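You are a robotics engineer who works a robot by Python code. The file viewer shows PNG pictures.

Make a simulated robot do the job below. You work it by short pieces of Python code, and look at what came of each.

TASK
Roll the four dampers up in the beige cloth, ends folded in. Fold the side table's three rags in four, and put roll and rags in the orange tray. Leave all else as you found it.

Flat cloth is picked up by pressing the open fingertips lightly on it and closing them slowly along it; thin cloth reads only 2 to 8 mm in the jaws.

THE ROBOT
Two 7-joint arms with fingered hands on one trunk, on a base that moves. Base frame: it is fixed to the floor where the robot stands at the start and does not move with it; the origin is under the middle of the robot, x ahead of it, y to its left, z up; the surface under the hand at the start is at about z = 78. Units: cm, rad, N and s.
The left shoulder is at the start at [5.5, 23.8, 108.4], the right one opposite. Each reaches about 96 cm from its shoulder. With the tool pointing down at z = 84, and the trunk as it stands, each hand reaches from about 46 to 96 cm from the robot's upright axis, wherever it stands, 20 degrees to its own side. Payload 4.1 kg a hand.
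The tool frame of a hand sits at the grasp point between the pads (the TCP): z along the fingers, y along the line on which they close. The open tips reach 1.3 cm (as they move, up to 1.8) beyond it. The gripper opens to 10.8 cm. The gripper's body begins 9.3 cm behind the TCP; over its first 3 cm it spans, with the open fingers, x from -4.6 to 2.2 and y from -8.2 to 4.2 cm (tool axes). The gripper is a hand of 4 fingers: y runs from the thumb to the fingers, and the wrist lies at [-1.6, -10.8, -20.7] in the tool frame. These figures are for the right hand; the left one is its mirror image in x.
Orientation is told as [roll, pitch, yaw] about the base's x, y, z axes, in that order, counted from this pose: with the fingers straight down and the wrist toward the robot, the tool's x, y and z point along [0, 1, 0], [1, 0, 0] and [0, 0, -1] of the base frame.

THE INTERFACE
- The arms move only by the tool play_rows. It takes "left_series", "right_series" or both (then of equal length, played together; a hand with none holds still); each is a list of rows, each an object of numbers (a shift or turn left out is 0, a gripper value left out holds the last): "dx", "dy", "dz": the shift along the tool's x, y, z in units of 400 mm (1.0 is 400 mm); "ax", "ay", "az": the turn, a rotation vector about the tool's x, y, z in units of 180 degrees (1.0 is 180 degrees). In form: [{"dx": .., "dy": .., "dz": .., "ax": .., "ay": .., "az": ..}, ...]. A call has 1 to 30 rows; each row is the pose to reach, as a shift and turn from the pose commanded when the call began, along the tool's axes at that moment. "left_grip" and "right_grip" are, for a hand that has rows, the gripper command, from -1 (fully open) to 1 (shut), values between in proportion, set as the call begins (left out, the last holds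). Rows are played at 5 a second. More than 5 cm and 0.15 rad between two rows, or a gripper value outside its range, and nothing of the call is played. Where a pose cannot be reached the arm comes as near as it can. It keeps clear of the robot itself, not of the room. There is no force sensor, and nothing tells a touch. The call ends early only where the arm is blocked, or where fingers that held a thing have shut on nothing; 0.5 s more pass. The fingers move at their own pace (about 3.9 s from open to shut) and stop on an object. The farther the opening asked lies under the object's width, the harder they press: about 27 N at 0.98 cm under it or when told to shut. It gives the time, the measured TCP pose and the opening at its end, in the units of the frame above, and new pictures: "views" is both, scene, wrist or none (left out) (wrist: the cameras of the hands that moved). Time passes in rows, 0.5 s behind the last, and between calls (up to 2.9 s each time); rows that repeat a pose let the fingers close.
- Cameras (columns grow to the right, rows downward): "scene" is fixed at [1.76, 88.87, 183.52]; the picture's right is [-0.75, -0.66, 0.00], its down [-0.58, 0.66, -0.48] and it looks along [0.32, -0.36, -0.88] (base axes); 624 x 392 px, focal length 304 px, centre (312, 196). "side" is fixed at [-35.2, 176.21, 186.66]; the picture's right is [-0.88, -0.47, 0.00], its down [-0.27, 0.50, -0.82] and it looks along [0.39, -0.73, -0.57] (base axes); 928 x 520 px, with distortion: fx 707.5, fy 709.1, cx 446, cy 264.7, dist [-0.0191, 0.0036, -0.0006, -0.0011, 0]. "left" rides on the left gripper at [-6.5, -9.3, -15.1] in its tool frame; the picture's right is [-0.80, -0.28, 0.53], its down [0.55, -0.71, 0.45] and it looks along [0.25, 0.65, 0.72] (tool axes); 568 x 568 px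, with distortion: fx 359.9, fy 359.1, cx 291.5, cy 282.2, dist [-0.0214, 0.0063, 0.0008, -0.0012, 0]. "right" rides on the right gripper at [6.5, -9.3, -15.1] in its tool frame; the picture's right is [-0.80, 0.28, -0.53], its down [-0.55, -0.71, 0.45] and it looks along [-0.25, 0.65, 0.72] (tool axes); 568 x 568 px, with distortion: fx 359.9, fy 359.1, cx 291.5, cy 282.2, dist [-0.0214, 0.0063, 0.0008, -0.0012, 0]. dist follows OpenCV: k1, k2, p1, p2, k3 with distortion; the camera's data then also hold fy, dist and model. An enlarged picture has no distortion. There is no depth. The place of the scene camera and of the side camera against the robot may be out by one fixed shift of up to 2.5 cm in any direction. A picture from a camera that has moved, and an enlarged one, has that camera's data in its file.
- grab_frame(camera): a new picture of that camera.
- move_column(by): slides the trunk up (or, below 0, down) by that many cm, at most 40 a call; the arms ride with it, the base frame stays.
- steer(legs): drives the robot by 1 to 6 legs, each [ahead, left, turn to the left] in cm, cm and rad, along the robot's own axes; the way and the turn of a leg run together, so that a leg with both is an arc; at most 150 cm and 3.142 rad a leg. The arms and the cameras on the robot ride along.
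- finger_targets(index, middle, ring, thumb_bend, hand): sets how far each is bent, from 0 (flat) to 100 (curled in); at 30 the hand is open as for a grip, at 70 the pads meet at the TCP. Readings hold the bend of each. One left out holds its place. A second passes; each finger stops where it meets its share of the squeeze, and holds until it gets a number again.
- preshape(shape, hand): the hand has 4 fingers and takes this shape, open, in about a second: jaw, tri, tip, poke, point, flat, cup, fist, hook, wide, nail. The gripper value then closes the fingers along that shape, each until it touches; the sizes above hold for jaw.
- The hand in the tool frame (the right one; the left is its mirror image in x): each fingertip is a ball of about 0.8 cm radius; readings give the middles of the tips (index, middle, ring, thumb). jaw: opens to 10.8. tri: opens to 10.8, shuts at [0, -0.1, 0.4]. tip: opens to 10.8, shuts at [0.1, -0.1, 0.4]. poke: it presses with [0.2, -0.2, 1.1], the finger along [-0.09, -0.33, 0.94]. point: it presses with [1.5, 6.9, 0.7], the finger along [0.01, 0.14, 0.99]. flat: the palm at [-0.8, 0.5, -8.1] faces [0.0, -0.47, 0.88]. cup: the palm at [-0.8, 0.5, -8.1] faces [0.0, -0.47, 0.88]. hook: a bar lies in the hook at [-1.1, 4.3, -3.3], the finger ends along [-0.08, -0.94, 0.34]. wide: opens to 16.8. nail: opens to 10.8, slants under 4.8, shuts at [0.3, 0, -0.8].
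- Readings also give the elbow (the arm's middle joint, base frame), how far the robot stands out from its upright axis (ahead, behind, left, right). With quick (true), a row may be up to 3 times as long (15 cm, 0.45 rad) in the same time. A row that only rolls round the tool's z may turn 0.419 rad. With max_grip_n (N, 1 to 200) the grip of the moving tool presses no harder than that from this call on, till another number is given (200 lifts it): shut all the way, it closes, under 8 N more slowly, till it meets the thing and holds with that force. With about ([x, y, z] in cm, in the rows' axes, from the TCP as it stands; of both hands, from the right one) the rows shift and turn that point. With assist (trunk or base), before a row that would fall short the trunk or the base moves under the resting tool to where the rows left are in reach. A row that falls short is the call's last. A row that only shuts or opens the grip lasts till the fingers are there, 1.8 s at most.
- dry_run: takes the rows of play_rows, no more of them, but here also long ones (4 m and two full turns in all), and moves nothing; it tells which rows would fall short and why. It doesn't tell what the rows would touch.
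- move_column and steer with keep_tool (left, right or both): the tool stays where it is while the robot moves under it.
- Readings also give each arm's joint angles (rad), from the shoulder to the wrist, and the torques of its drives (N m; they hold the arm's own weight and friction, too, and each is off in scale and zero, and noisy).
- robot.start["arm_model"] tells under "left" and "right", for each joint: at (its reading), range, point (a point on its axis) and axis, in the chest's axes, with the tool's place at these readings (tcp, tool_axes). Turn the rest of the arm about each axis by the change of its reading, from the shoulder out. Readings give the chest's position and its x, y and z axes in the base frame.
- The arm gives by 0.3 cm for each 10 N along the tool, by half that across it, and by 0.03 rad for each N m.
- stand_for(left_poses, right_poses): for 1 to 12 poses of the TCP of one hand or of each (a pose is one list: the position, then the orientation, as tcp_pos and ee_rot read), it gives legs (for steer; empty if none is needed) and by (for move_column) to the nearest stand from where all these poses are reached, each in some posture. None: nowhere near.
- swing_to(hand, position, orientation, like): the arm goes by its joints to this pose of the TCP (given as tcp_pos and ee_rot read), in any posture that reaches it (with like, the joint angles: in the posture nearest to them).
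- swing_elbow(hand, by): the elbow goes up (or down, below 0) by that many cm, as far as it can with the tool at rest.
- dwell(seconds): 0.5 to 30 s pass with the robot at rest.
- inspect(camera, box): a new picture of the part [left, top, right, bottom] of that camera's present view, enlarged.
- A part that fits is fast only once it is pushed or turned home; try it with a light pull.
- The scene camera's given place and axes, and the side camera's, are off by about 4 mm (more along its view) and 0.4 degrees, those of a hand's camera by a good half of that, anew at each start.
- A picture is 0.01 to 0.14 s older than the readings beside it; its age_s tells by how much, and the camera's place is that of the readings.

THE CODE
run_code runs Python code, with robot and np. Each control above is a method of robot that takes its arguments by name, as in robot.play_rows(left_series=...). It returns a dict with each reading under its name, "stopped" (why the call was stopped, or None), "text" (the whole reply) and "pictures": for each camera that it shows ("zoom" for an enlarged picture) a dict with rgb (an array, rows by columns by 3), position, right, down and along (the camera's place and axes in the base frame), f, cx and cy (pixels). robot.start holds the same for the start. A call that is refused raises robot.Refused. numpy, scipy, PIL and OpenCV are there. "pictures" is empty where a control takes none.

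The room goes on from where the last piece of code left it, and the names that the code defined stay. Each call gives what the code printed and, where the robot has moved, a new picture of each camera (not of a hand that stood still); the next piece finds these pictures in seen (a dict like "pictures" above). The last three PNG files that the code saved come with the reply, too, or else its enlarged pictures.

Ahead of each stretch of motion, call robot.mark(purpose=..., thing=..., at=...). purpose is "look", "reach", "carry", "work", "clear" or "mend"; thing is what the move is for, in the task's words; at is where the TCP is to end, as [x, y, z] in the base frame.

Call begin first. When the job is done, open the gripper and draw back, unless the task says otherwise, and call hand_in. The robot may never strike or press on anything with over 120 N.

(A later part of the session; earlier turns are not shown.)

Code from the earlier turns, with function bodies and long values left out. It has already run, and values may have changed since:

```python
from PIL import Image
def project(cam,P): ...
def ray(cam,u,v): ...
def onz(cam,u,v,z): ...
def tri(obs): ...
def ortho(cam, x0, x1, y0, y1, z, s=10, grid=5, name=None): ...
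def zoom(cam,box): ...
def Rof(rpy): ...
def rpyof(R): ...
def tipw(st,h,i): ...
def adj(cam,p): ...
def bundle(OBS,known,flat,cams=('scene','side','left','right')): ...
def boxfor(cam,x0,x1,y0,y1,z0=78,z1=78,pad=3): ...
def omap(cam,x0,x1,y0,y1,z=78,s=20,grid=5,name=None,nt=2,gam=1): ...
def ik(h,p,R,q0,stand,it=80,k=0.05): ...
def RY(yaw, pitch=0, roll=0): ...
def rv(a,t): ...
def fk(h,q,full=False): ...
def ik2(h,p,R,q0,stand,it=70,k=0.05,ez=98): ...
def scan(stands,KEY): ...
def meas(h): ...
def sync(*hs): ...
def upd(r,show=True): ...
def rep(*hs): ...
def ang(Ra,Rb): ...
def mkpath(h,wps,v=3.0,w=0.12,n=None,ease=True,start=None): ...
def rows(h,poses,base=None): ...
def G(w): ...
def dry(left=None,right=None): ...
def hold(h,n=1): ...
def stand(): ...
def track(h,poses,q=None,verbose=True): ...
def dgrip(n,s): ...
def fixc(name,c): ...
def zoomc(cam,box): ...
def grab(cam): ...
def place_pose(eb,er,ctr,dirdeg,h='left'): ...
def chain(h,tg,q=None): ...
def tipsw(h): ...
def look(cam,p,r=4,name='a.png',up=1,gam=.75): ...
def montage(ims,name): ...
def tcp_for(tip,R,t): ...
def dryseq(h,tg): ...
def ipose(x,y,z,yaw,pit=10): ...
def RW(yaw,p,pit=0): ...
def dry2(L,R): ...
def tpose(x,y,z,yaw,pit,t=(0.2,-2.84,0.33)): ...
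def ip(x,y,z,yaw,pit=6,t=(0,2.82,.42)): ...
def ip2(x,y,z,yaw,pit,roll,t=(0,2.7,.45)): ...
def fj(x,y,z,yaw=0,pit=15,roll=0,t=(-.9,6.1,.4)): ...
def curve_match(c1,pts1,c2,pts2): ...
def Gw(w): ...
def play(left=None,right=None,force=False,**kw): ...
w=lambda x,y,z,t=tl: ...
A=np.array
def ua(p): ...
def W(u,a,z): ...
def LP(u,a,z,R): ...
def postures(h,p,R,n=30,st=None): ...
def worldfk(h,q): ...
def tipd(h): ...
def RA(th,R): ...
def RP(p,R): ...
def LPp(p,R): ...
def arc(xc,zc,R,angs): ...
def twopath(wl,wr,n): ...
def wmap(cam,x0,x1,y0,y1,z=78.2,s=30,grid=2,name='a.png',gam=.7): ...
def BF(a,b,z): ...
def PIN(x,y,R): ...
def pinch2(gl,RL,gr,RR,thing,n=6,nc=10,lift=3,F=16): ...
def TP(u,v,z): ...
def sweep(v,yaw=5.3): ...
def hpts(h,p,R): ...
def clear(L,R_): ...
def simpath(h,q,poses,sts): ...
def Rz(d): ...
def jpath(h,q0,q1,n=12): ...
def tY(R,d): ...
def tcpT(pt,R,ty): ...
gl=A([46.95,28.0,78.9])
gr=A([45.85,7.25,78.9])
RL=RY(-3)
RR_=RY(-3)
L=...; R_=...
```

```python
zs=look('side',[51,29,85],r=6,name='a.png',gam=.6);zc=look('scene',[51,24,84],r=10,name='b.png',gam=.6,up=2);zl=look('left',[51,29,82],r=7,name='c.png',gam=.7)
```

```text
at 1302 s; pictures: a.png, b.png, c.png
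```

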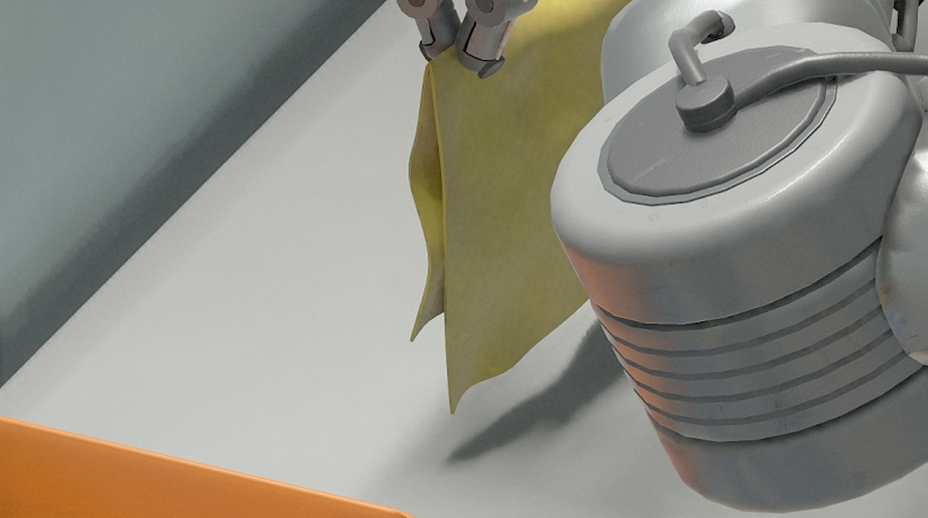

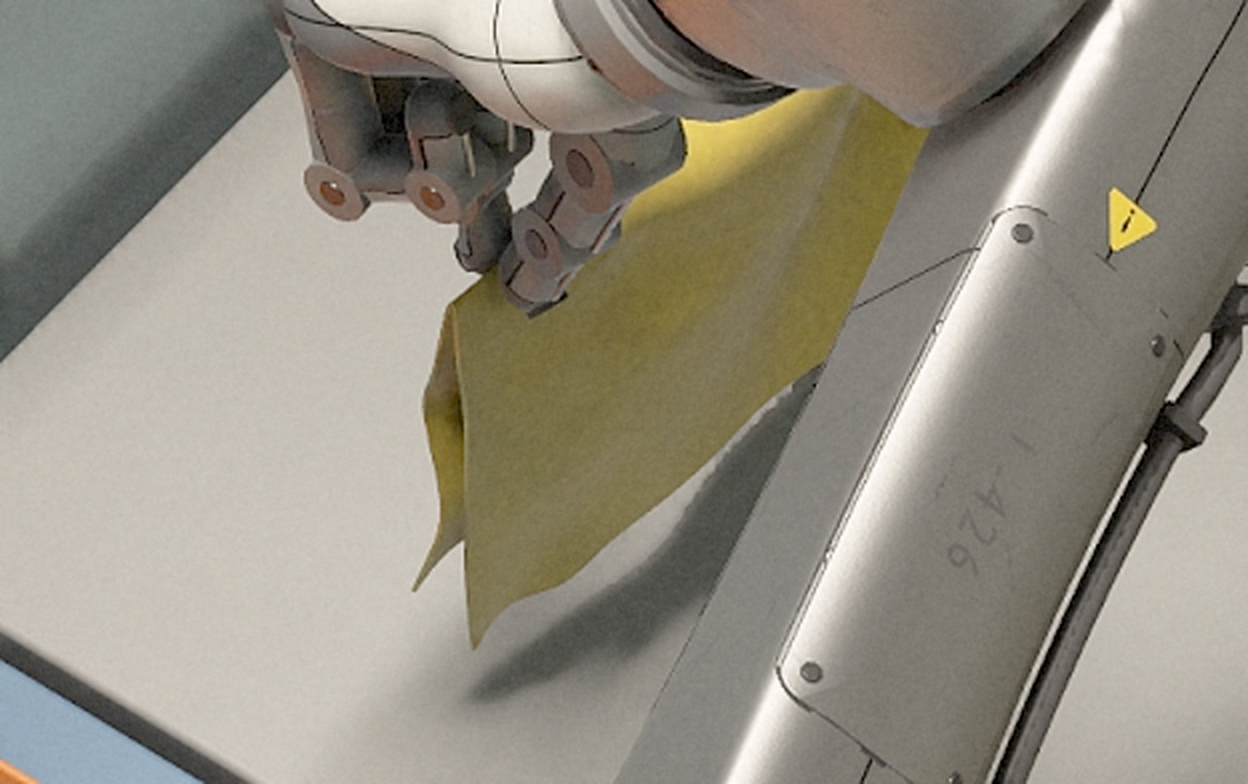

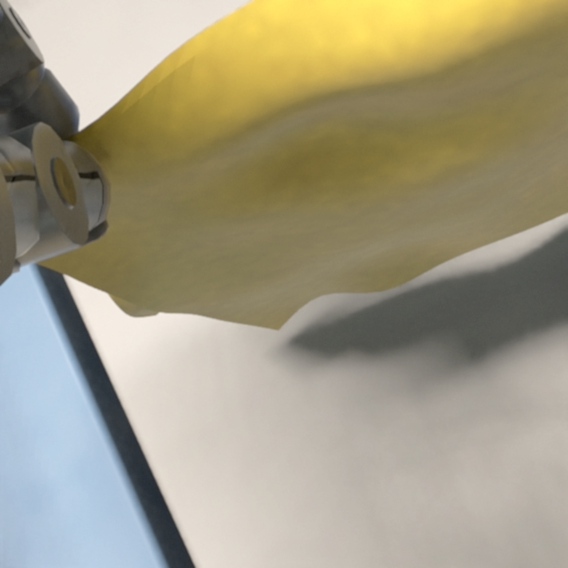

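```python
print('near',tri([(zs,453,414),(zc,475/2,649/2)]),tri([(zs,453,414),(zc,475/2,649/2),(zl,280,329)]))
print('far',tri([(zs,411,341),(zc,415/2,591/2)]))
print('fold',tri([(zs,430,63),(zc,452/2,302/2)]))
zr=look('right',[51,10,83],r=8,name='a.png',gam=.6)
zc2=look('scene',[51,9,85],r=10,name='b.png',gam=.6,up=2)
```

```text
near (array([50.94, 30.3 , 79.63]), array([0.02, 0.02])) (array([50.93, 30.21, 79.54]), array([0.05, 0.08, 0.12]))
far (array([51.45, 32.1 , 83.44]), array([0., 0.]))
fold (array([50.92, 31.32, 94.1 ]), array([0.05, 0.05]))
at 1305 s; pictures: a.png, b.png
```

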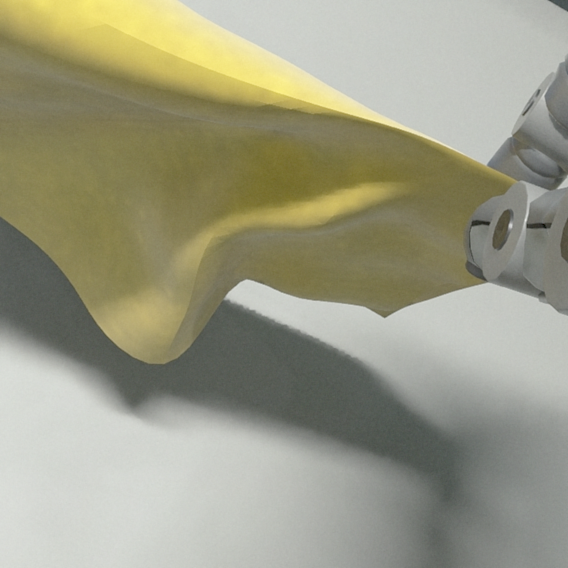

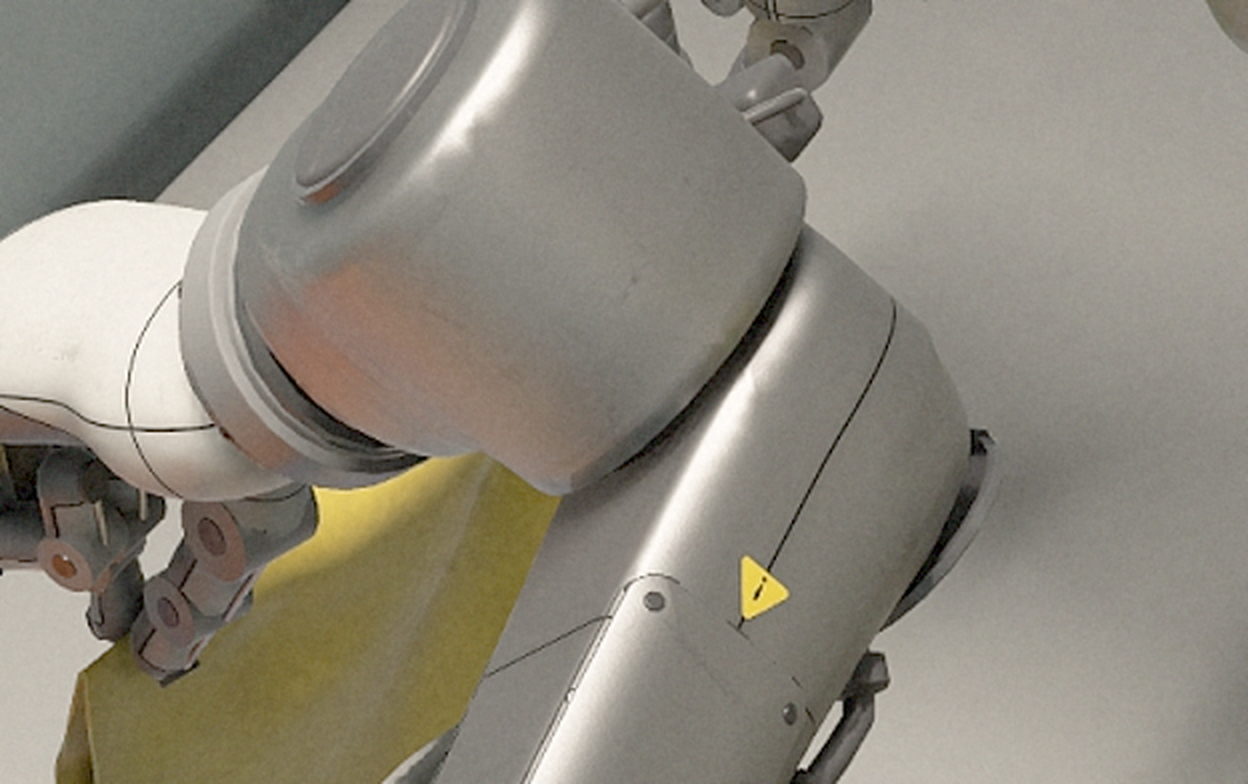

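```python
def onx(c,u,v,x):
    d=ray(c,u,v);return c['position']+d*(x-c['position'][0])/d[0]
for x in (50,50.8,51.6): print(x,onx(zr,385,317,x))
for z in (80,81,82,83): print(z,onz(zr,158,363,z),onz(zr,245,280,z),onz(zr,0,218,z))
c=grab('left');Image.fromarray((255*(c['rgb']/255.)**.7).astype('u1')).save('a.png')
look('side',[51,9,90],r=8,name='b.png',gam=.6)
```

```text
50 [50.    8.18 87.15]
50.8 [50.8   7.52 84.96]
51.6 [51.6   6.86 82.77]
80 [48.39 11.69 80.  ] [51.55 10.67 80.  ] [49.91 17.5  80.  ]
81 [48.17 11.8  81.  ] [51.22 10.81 81.  ] [49.63 17.42 81.  ]
82 [47.95 11.91 82.  ] [50.89 10.95 82.  ] [49.36 17.33 82.  ]
83 [47.72 12.02 83.  ] [50.56 11.1  83.  ] [49.09 17.24 83.  ]
at 1308 s; pictures: a.png, b.png
```

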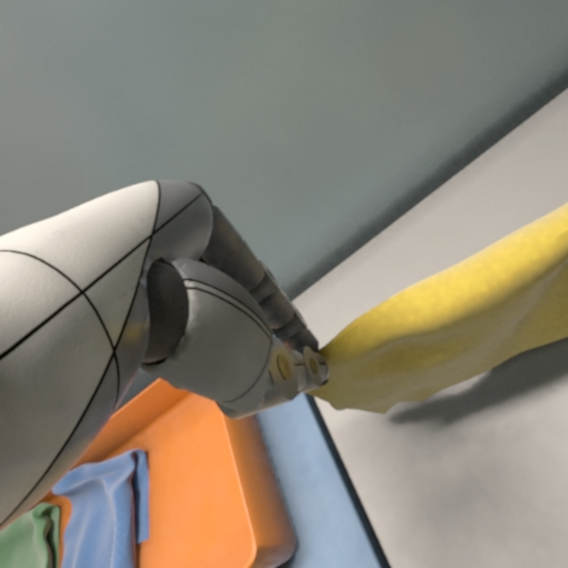

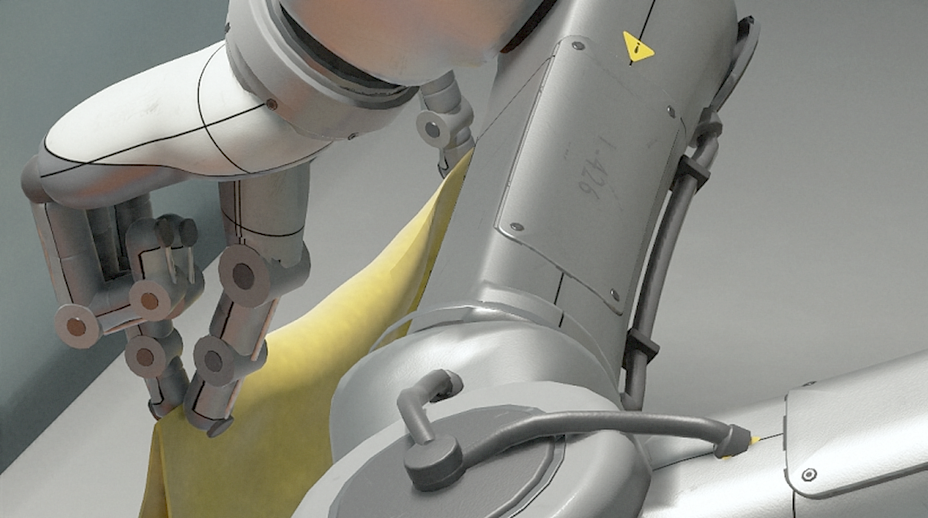

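```python
pts=[(48.5,92.8,-2),(44.3,89.9,-6),(40.9,86.1,-12),(38.3,82.9,-20),(36.9,80.7,-27)]
wl=[(A([x,29.4,z]),RY(0,t*.6)) for x,z,t in pts]
wr=[(A([x,8.45,z]),RY(0,t*1.2)) for x,z,t in pts]
L,R_=twopath(wl,wr,22)
print(clear(L,R_));track('left',L);track('right',R_)
robot.mark(purpose='work',thing='yellow rag',at=[36.9,29.4,80.7])
play(L,R_)
print(tipd('left'),tipd('right'))
omap('side',28,60,0,38,z=78.2,s=24,name='a.png',gam=.7);omap('scene',28,60,0,38,z=78.2,s=24,name='b.png',gam=.7)
```

```text
(np.float64(2.9), 0)
left maxerr 0.00 minmargin 0.43 minelbz 98 end elbow [11.7  63.45 97.62] q [ 0.6   0.66 -1.34  2.04 -0.22 -1.44  1.59]
right maxerr 0.00 minmargin 0.42 minelbz 93 end elbow [  2.94 -23.63  93.12] q [ 0.34  0.66 -1.2   1.95 -0.69 -1.24  1.58]
1.43 1.31
at 1313 s; pictures: scene, right, left, side, a.png, b.png
```

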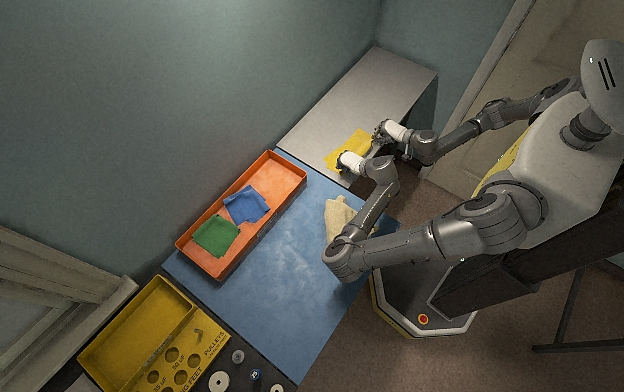

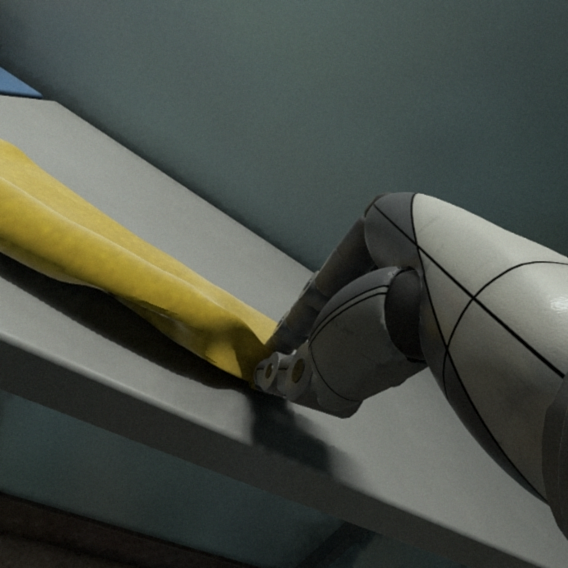

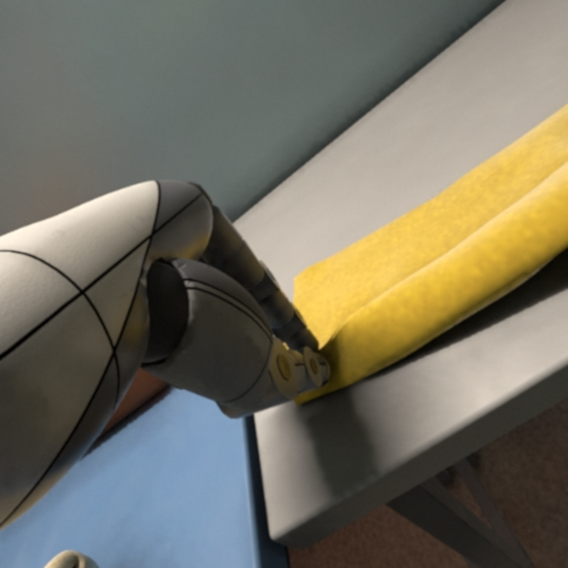

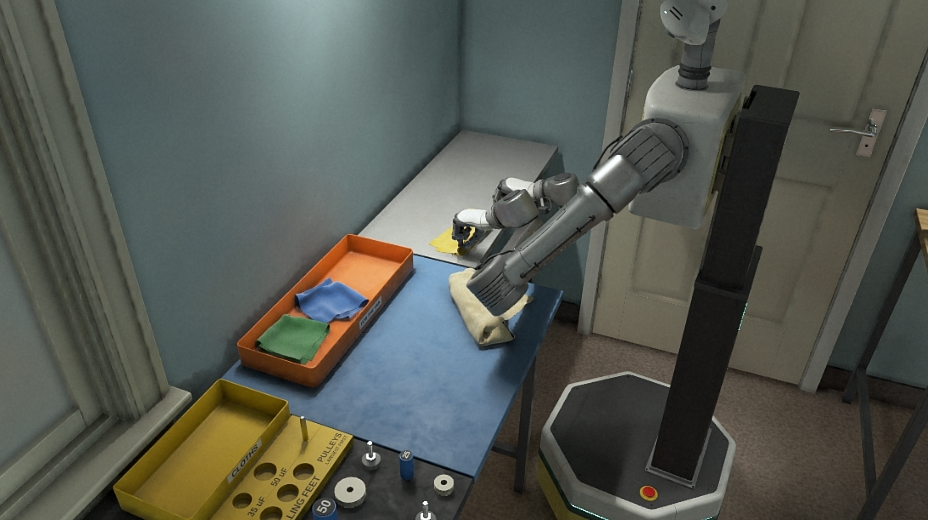

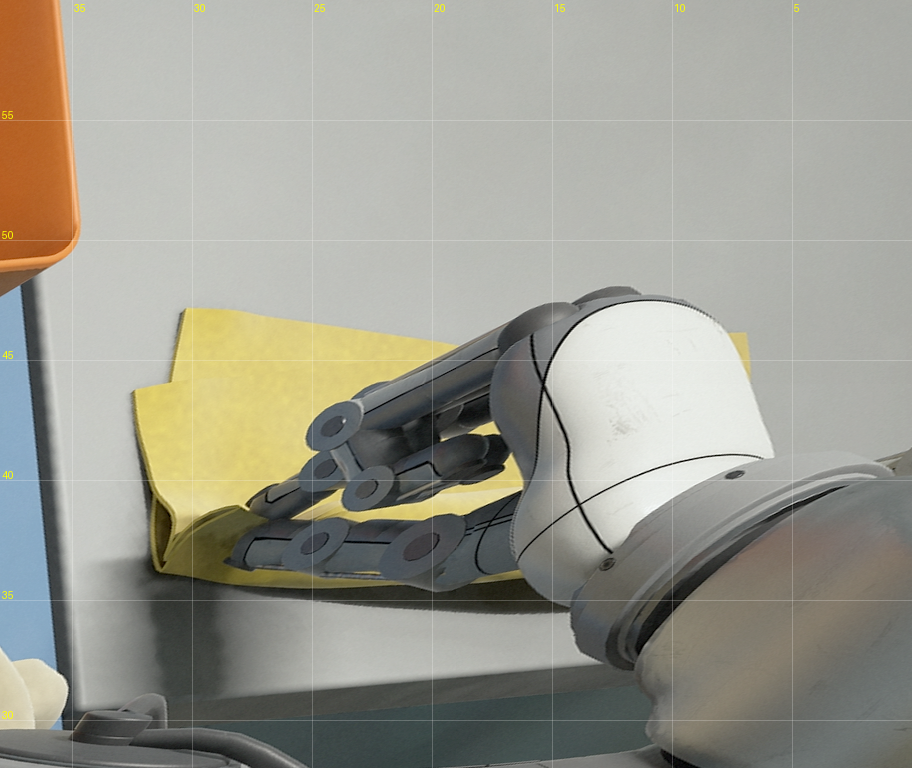

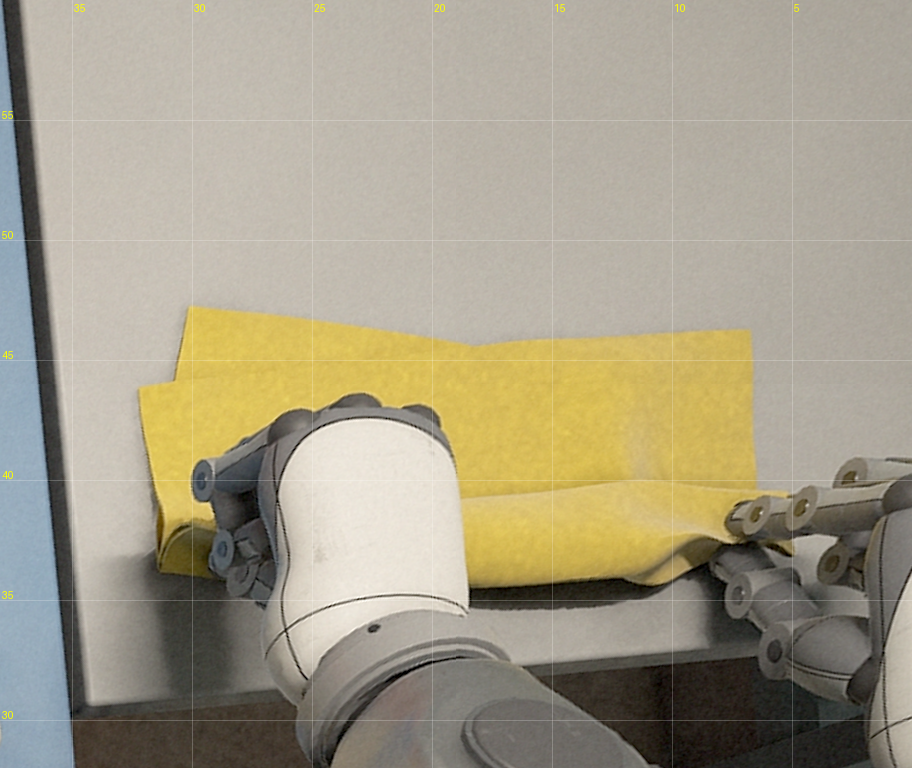

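```python
L,R_=twopath([(A([34.4,29.5,80.4]),RY(0,-27))],[(A([34.2,8.45,80.5]),RY(0,-32))],7)
robot.mark(purpose='work',thing='yellow rag',at=[34.4,29.5,80.4])
play(L,R_)
print(tipd('left'),tipd('right'))
omap('side',28,60,0,38,z=78.2,s=24,name='a.png',gam=.7);omap('scene',28,60,0,38,z=78.2,s=24,name='b.png',gam=.7)
```

```text
1.43 1.31
at 1315 s; pictures: scene, right, left, side, a.png, b.png
```

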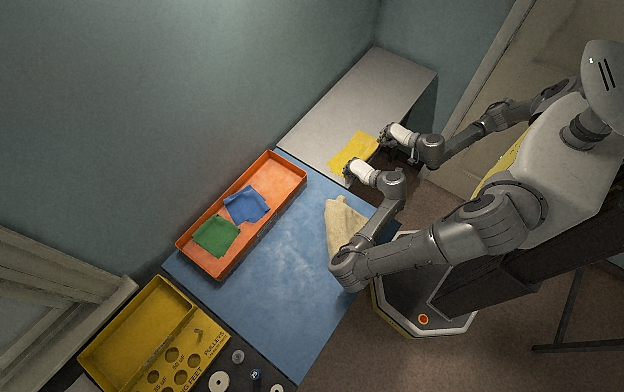

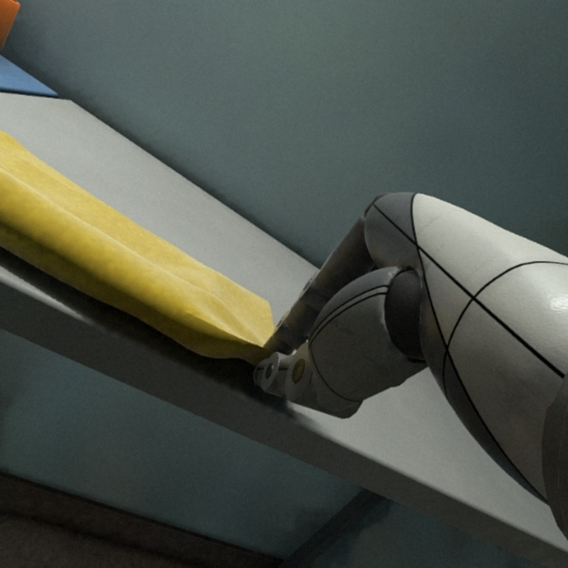

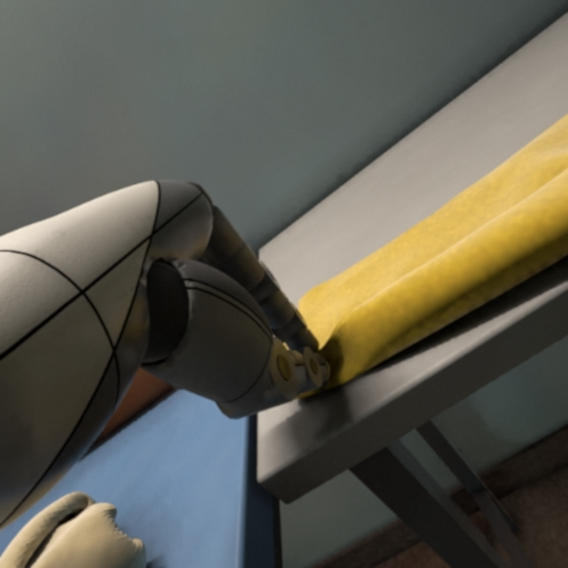

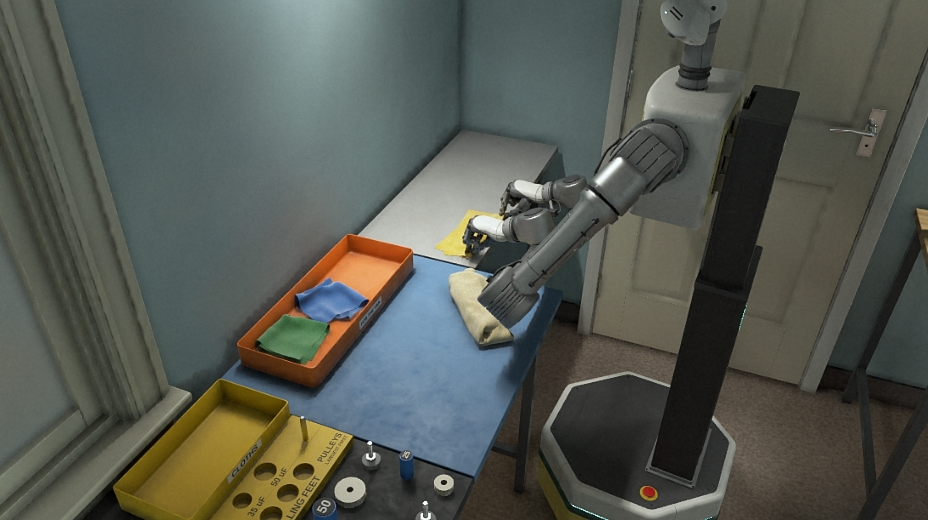

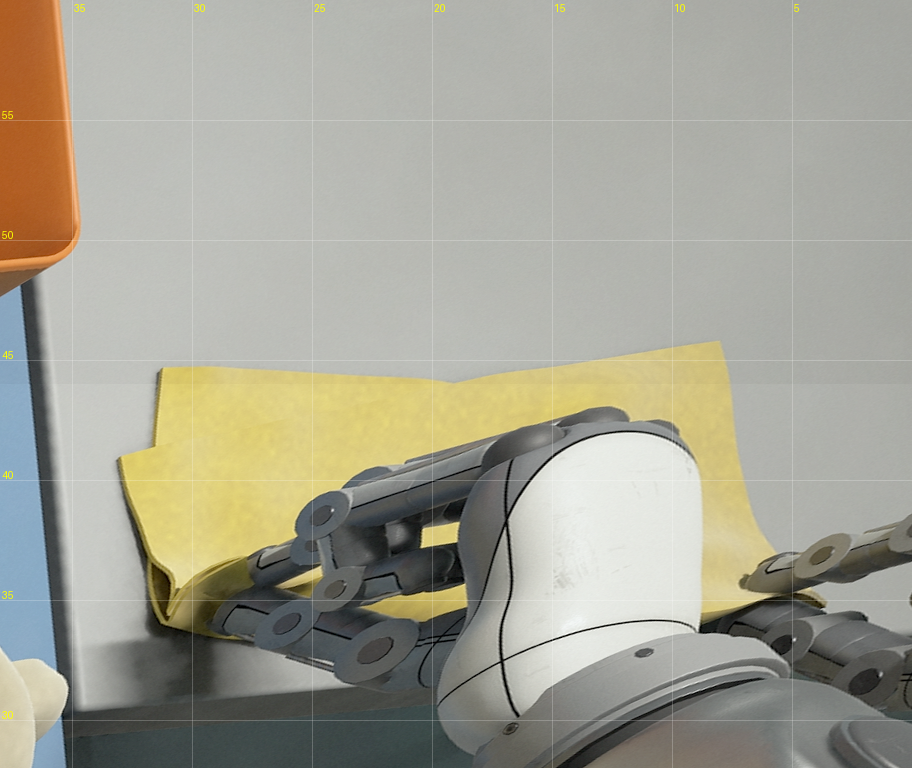

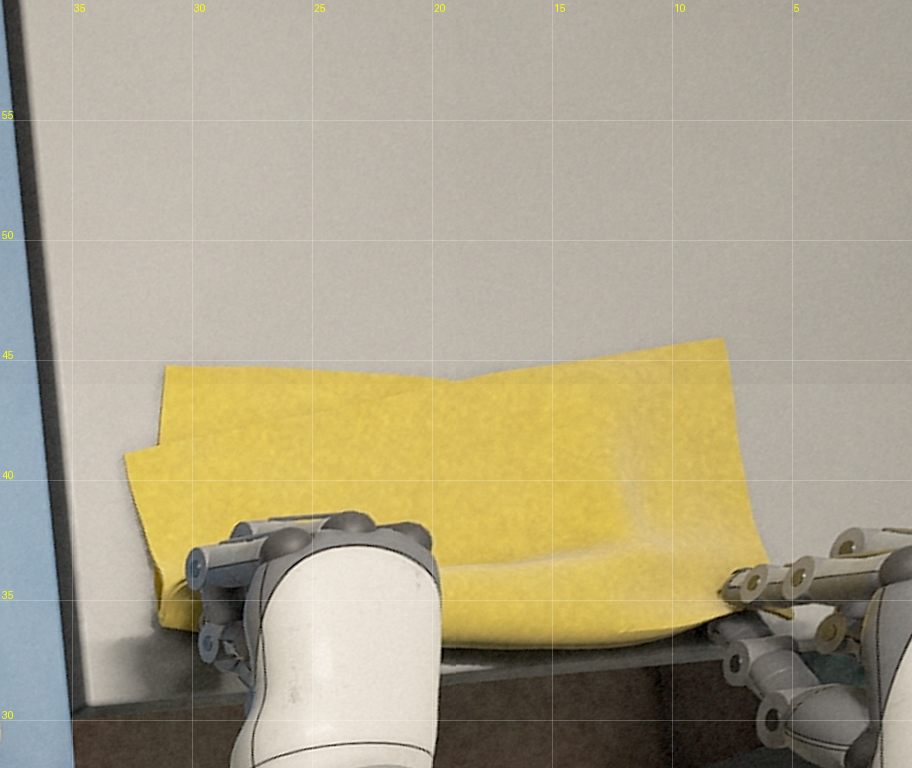

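```python
look('side',[36,30,80],r=5,name='a.png',gam=.6);look('left',[37,24,80],r=9,name='b.png',gam=.9);look('right',[37,14,80],r=9,name='c.png',gam=.7)
```

```text
at 1315 s; pictures: a.png, b.png, c.png
```

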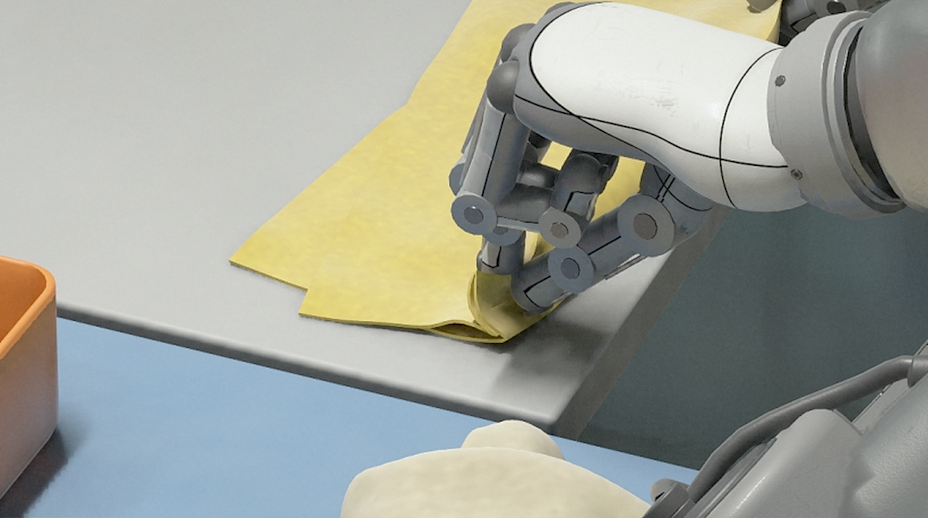

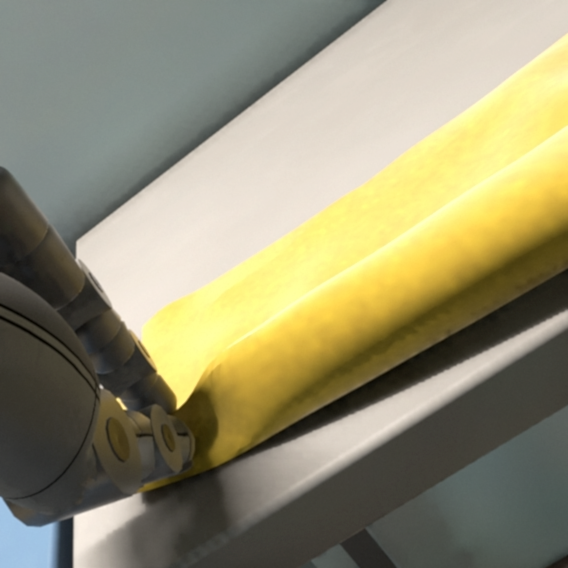

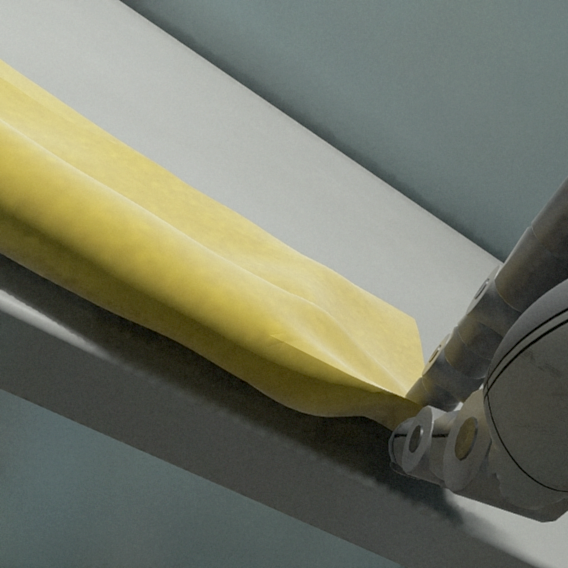

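```python
robot.mark(purpose='mend',thing='yellow rag',at=[56,29.4,94.5])
pts=[(36,86,-15),(44,93.8,-5),(56,94.6,-8)]
L,R_=twopath([(A([x,29.4,z]),RY(0,t)) for x,z,t in pts],[(A([x,8.5,z]),RY(0,t)) for x,z,t in pts],17)
play(L,R_);print(tipd('left'),tipd('right'))
look('side',[56,24,87],r=11,name='a.png',gam=.7);look('right',[56,16,84],r=14,name='b.png',gam=.6);look('scene',[56,24,86],r=11,name='c.png',gam=.6,up=2)
```

```text
1.43 1.37
at 1319 s; pictures: scene, right, left, side, a.png, b.png, c.png
```

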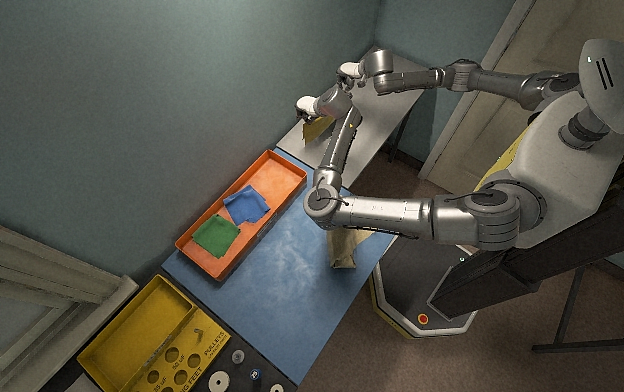

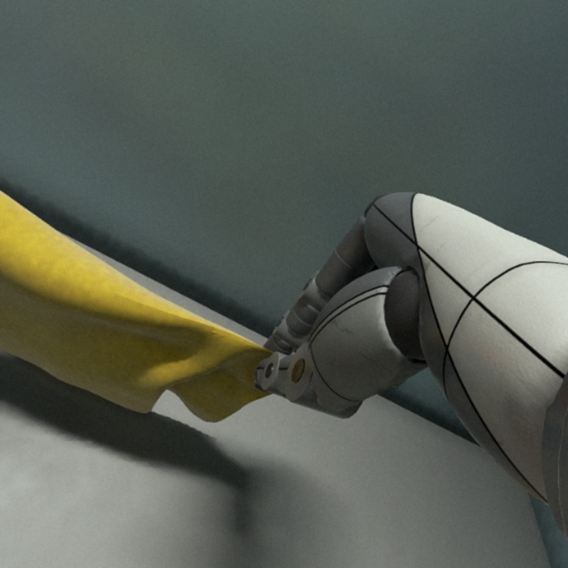

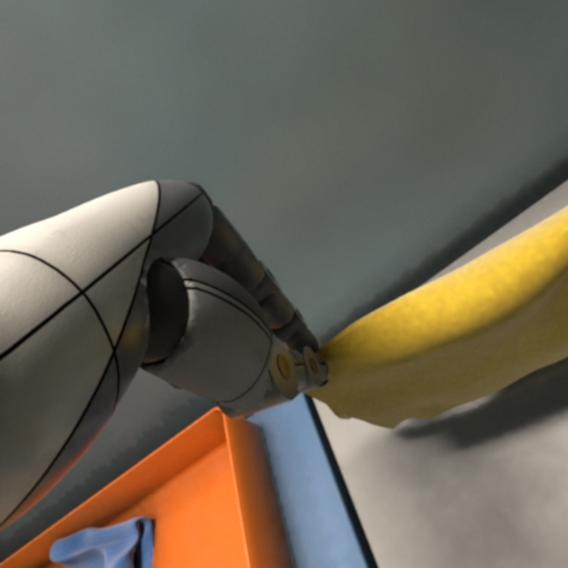

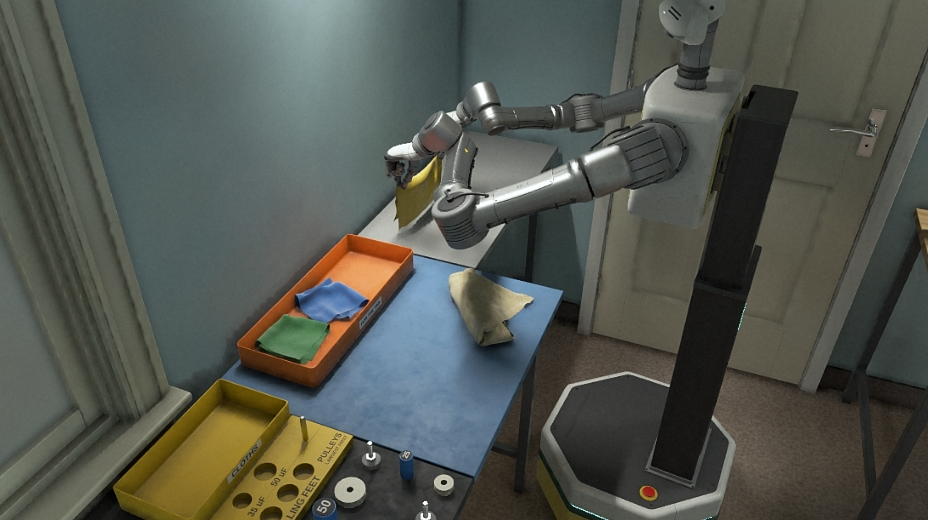

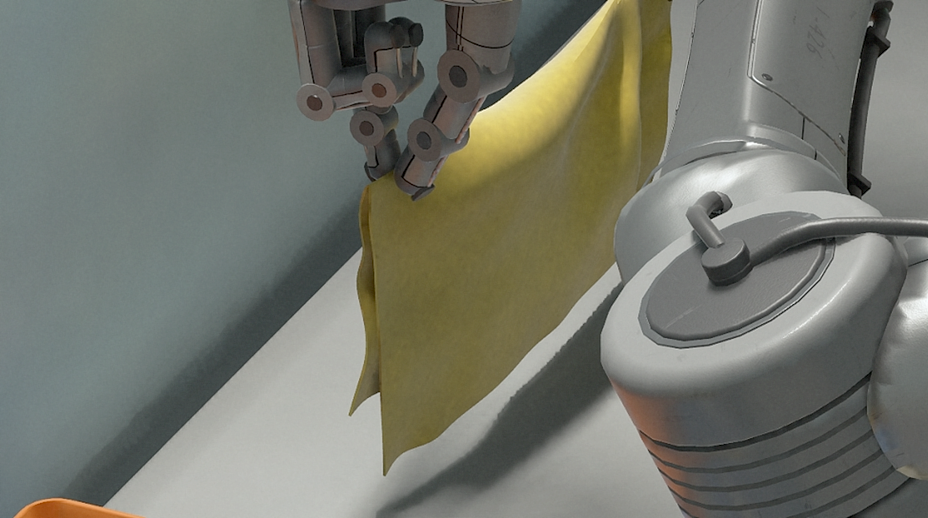

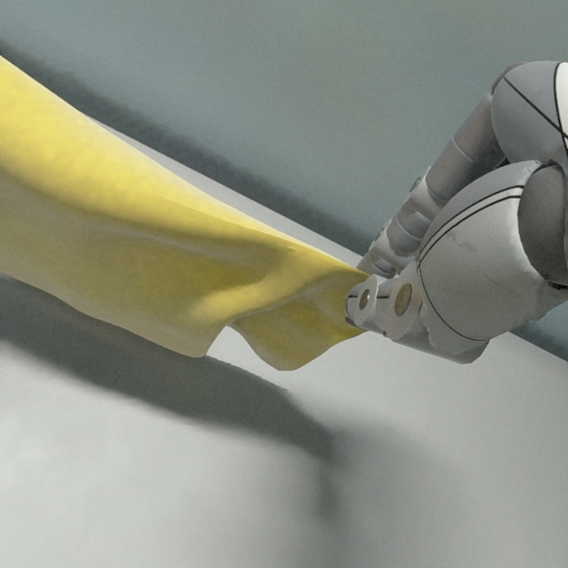

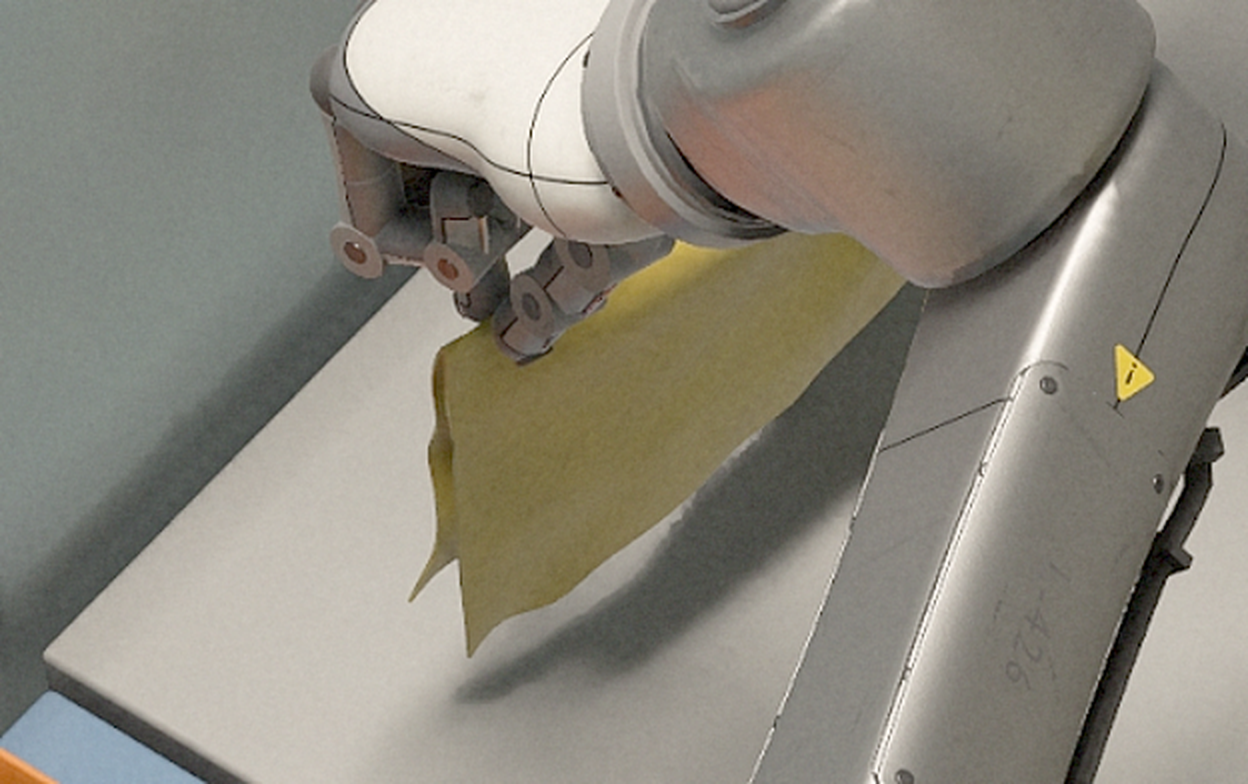

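```python
pts=[(53,92.6,-12),(48.7,89.3,-18),(44.5,85.8,-24),(40.6,82.8,-30),(37.2,81.2,-33)]
L,R_=twopath([(A([x,29.4,z]),RY(0,t)) for x,z,t in pts],[(A([x-.3*i/4,8.45,z]),RY(0,t)) for i,(x,z,t) in enumerate(pts)],24)
robot.mark(purpose='work',thing='yellow rag',at=[37.2,29.4,81.2])
play(L,R_)
print(tipd('left'),tipd('right'))
omap('scene',28,60,0,38,z=78.2,s=24,name='a.png',gam=.7);look('side',[41,30,80],r=6,name='b.png',gam=.6)
```

```text
1.43 1.41
at 1325 s; pictures: scene, right, left, side, a.png, b.png
```

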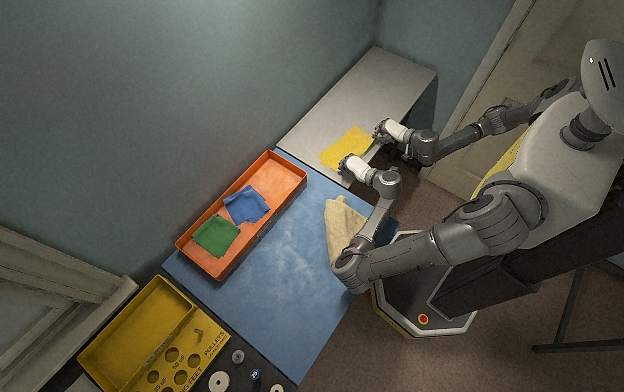

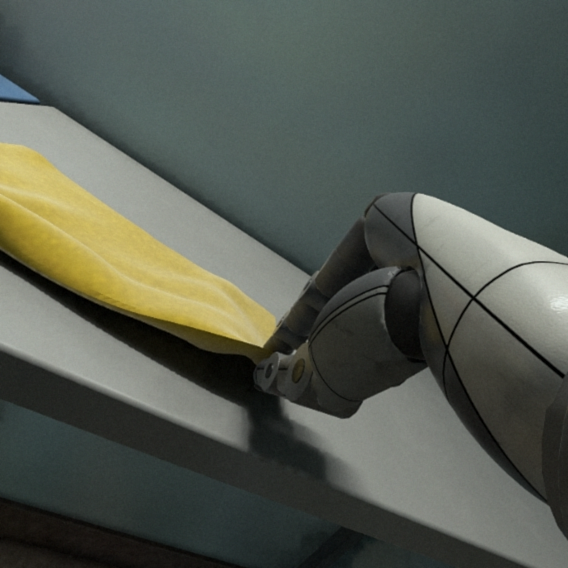

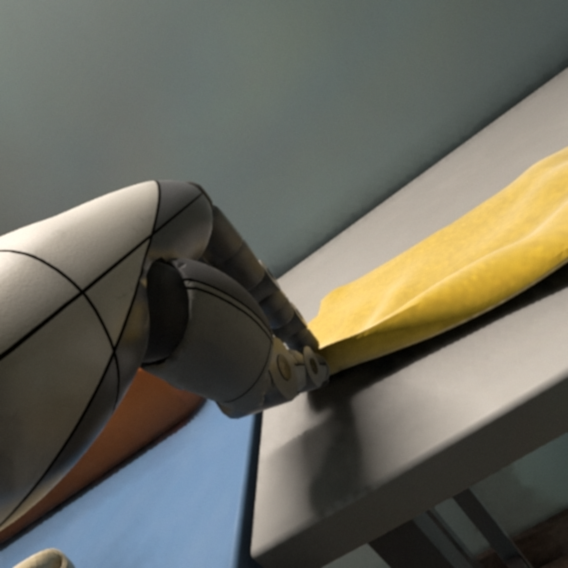

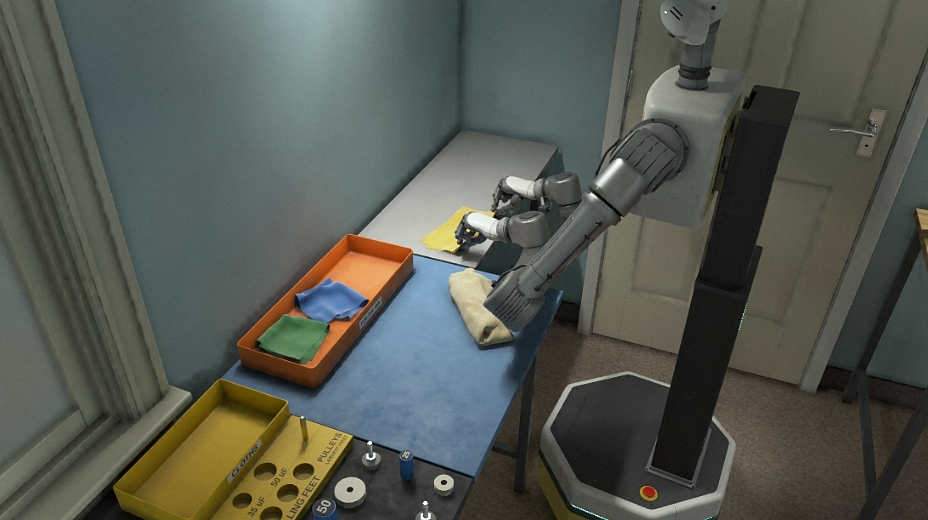

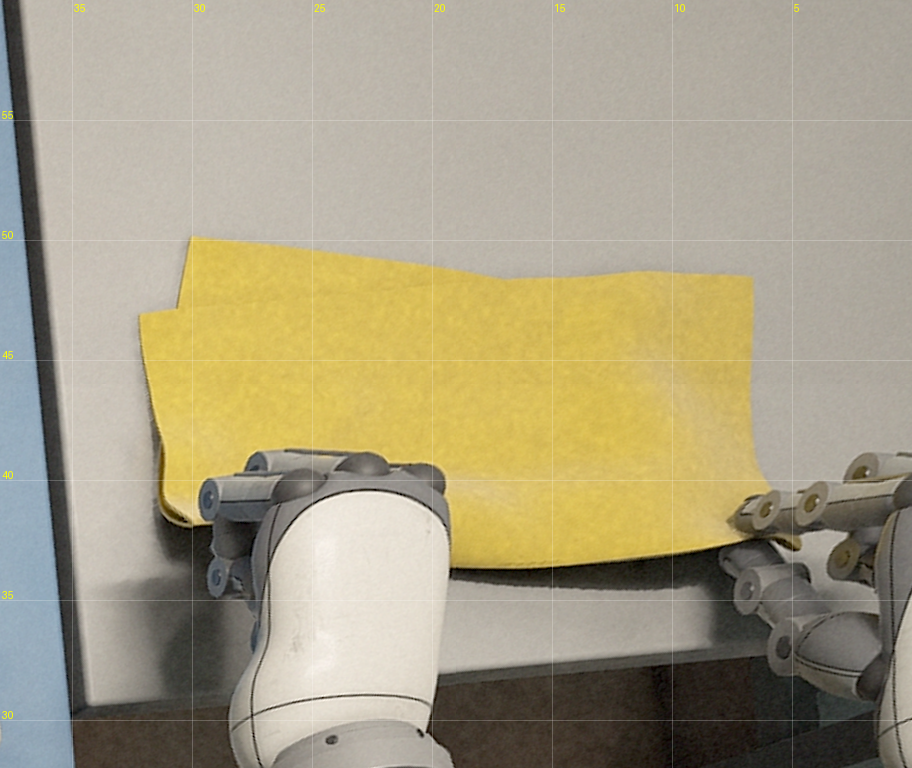

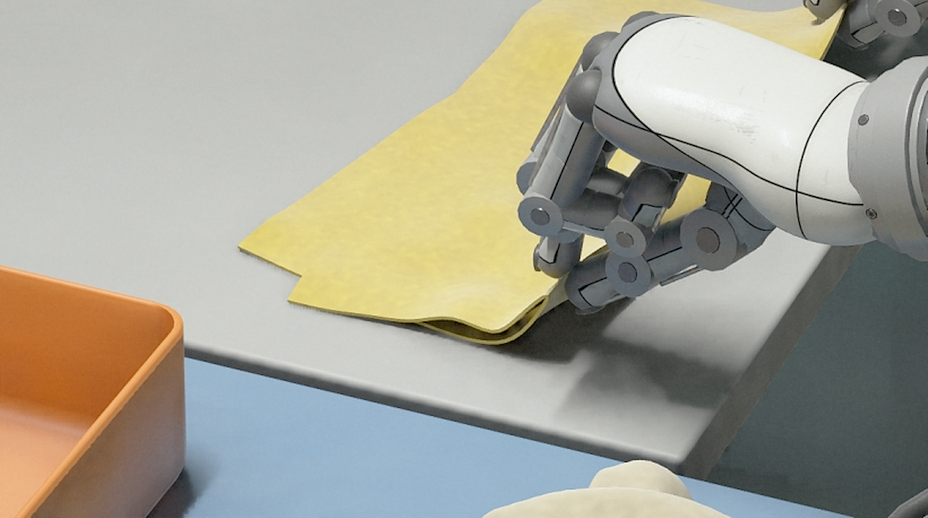

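```python
robot.mark(purpose='clear',thing='yellow rag',at=[35.5,29.4,85])
play(hold('left',3),hold('right',3),lw=2.5,rw=2.5)
robot.mark(purpose='reach',thing='yellow rag',at=[42,19,85])
L,R_=twopath([(A([35.3,29.4,84]),RY(-2,-26)),(A([38.5,26.5,87.5]),RY(-45,-8)),(A([42,19,85]),RY(-88))],
             [(A([35,8.2,84]),RY(0,-26)),(A([39,2,88]),RY(4,-14)),(A([42,-3,90]),RY(8,-8))],19)
print(clear(L,R_));track('left',L);track('right',R_)
play(L,R_,lw=4.8)
rep()
omap('side',28,56,0,38,z=78.2,s=24,name='a.png',gam=.7)
wmap('left',31,55,2,35,s=28,name='b.png');wmap('right',31,55,2,35,s=28,name='c.png')
```

```text
(np.float64(3.0), 0)
left maxerr 0.00 minmargin 0.32 minelbz 95 end elbow [ 28.06  53.71 125.27] q [ 1.52  0.63 -1.84  1.68  1.89 -0.38 -0.45]
right maxerr 0.00 minmargin 0.30 minelbz 92 end elbow [  7.01 -32.33 104.89] q [ 0.53  0.99 -0.86  2.17  0.36 -1.2   1.08]
left [42.04 19.09 84.92] cmd [42. 19. 85.] rpy [ -0.23  -0.11 -88.01] w 4.75 elb [27.6, 54.7, 124.4] 
   tips [[0.04, 3.2, 0.44], [0.84, -0.45, -5.11], [2.79, -0.66, -5.91], [0.29, -3.2, 0.38]] 
   q [1.496, 0.642, -1.801, 1.693, 1.822, -0.408, -0.415] tq [24.81, 6.29, 7.45, -0.96, -0.87, 0.79, 0.05]
right [42.01 -3.01 89.96] cmd [42. -3. 90.] rpy [ 0.17 -8.08  8.02] w 2.85 elb [6.6, -32.5, 105.5] 
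   tips [[0.02, 1.97, 0.44], [-1.03, -0.37, -5.15], [-2.72, -0.87, -6.02], [0.0, -2.1, 0.26]] 
   q [0.52, 1.002, -0.857, 2.182, 0.349, -1.183, 1.096] tq [15.52, 11.33, 10.94, 5.74, -1.28, 0.4, -0.23]
at 1331 s; pictures: scene, right, left, side, a.png, b.png, c.png
```

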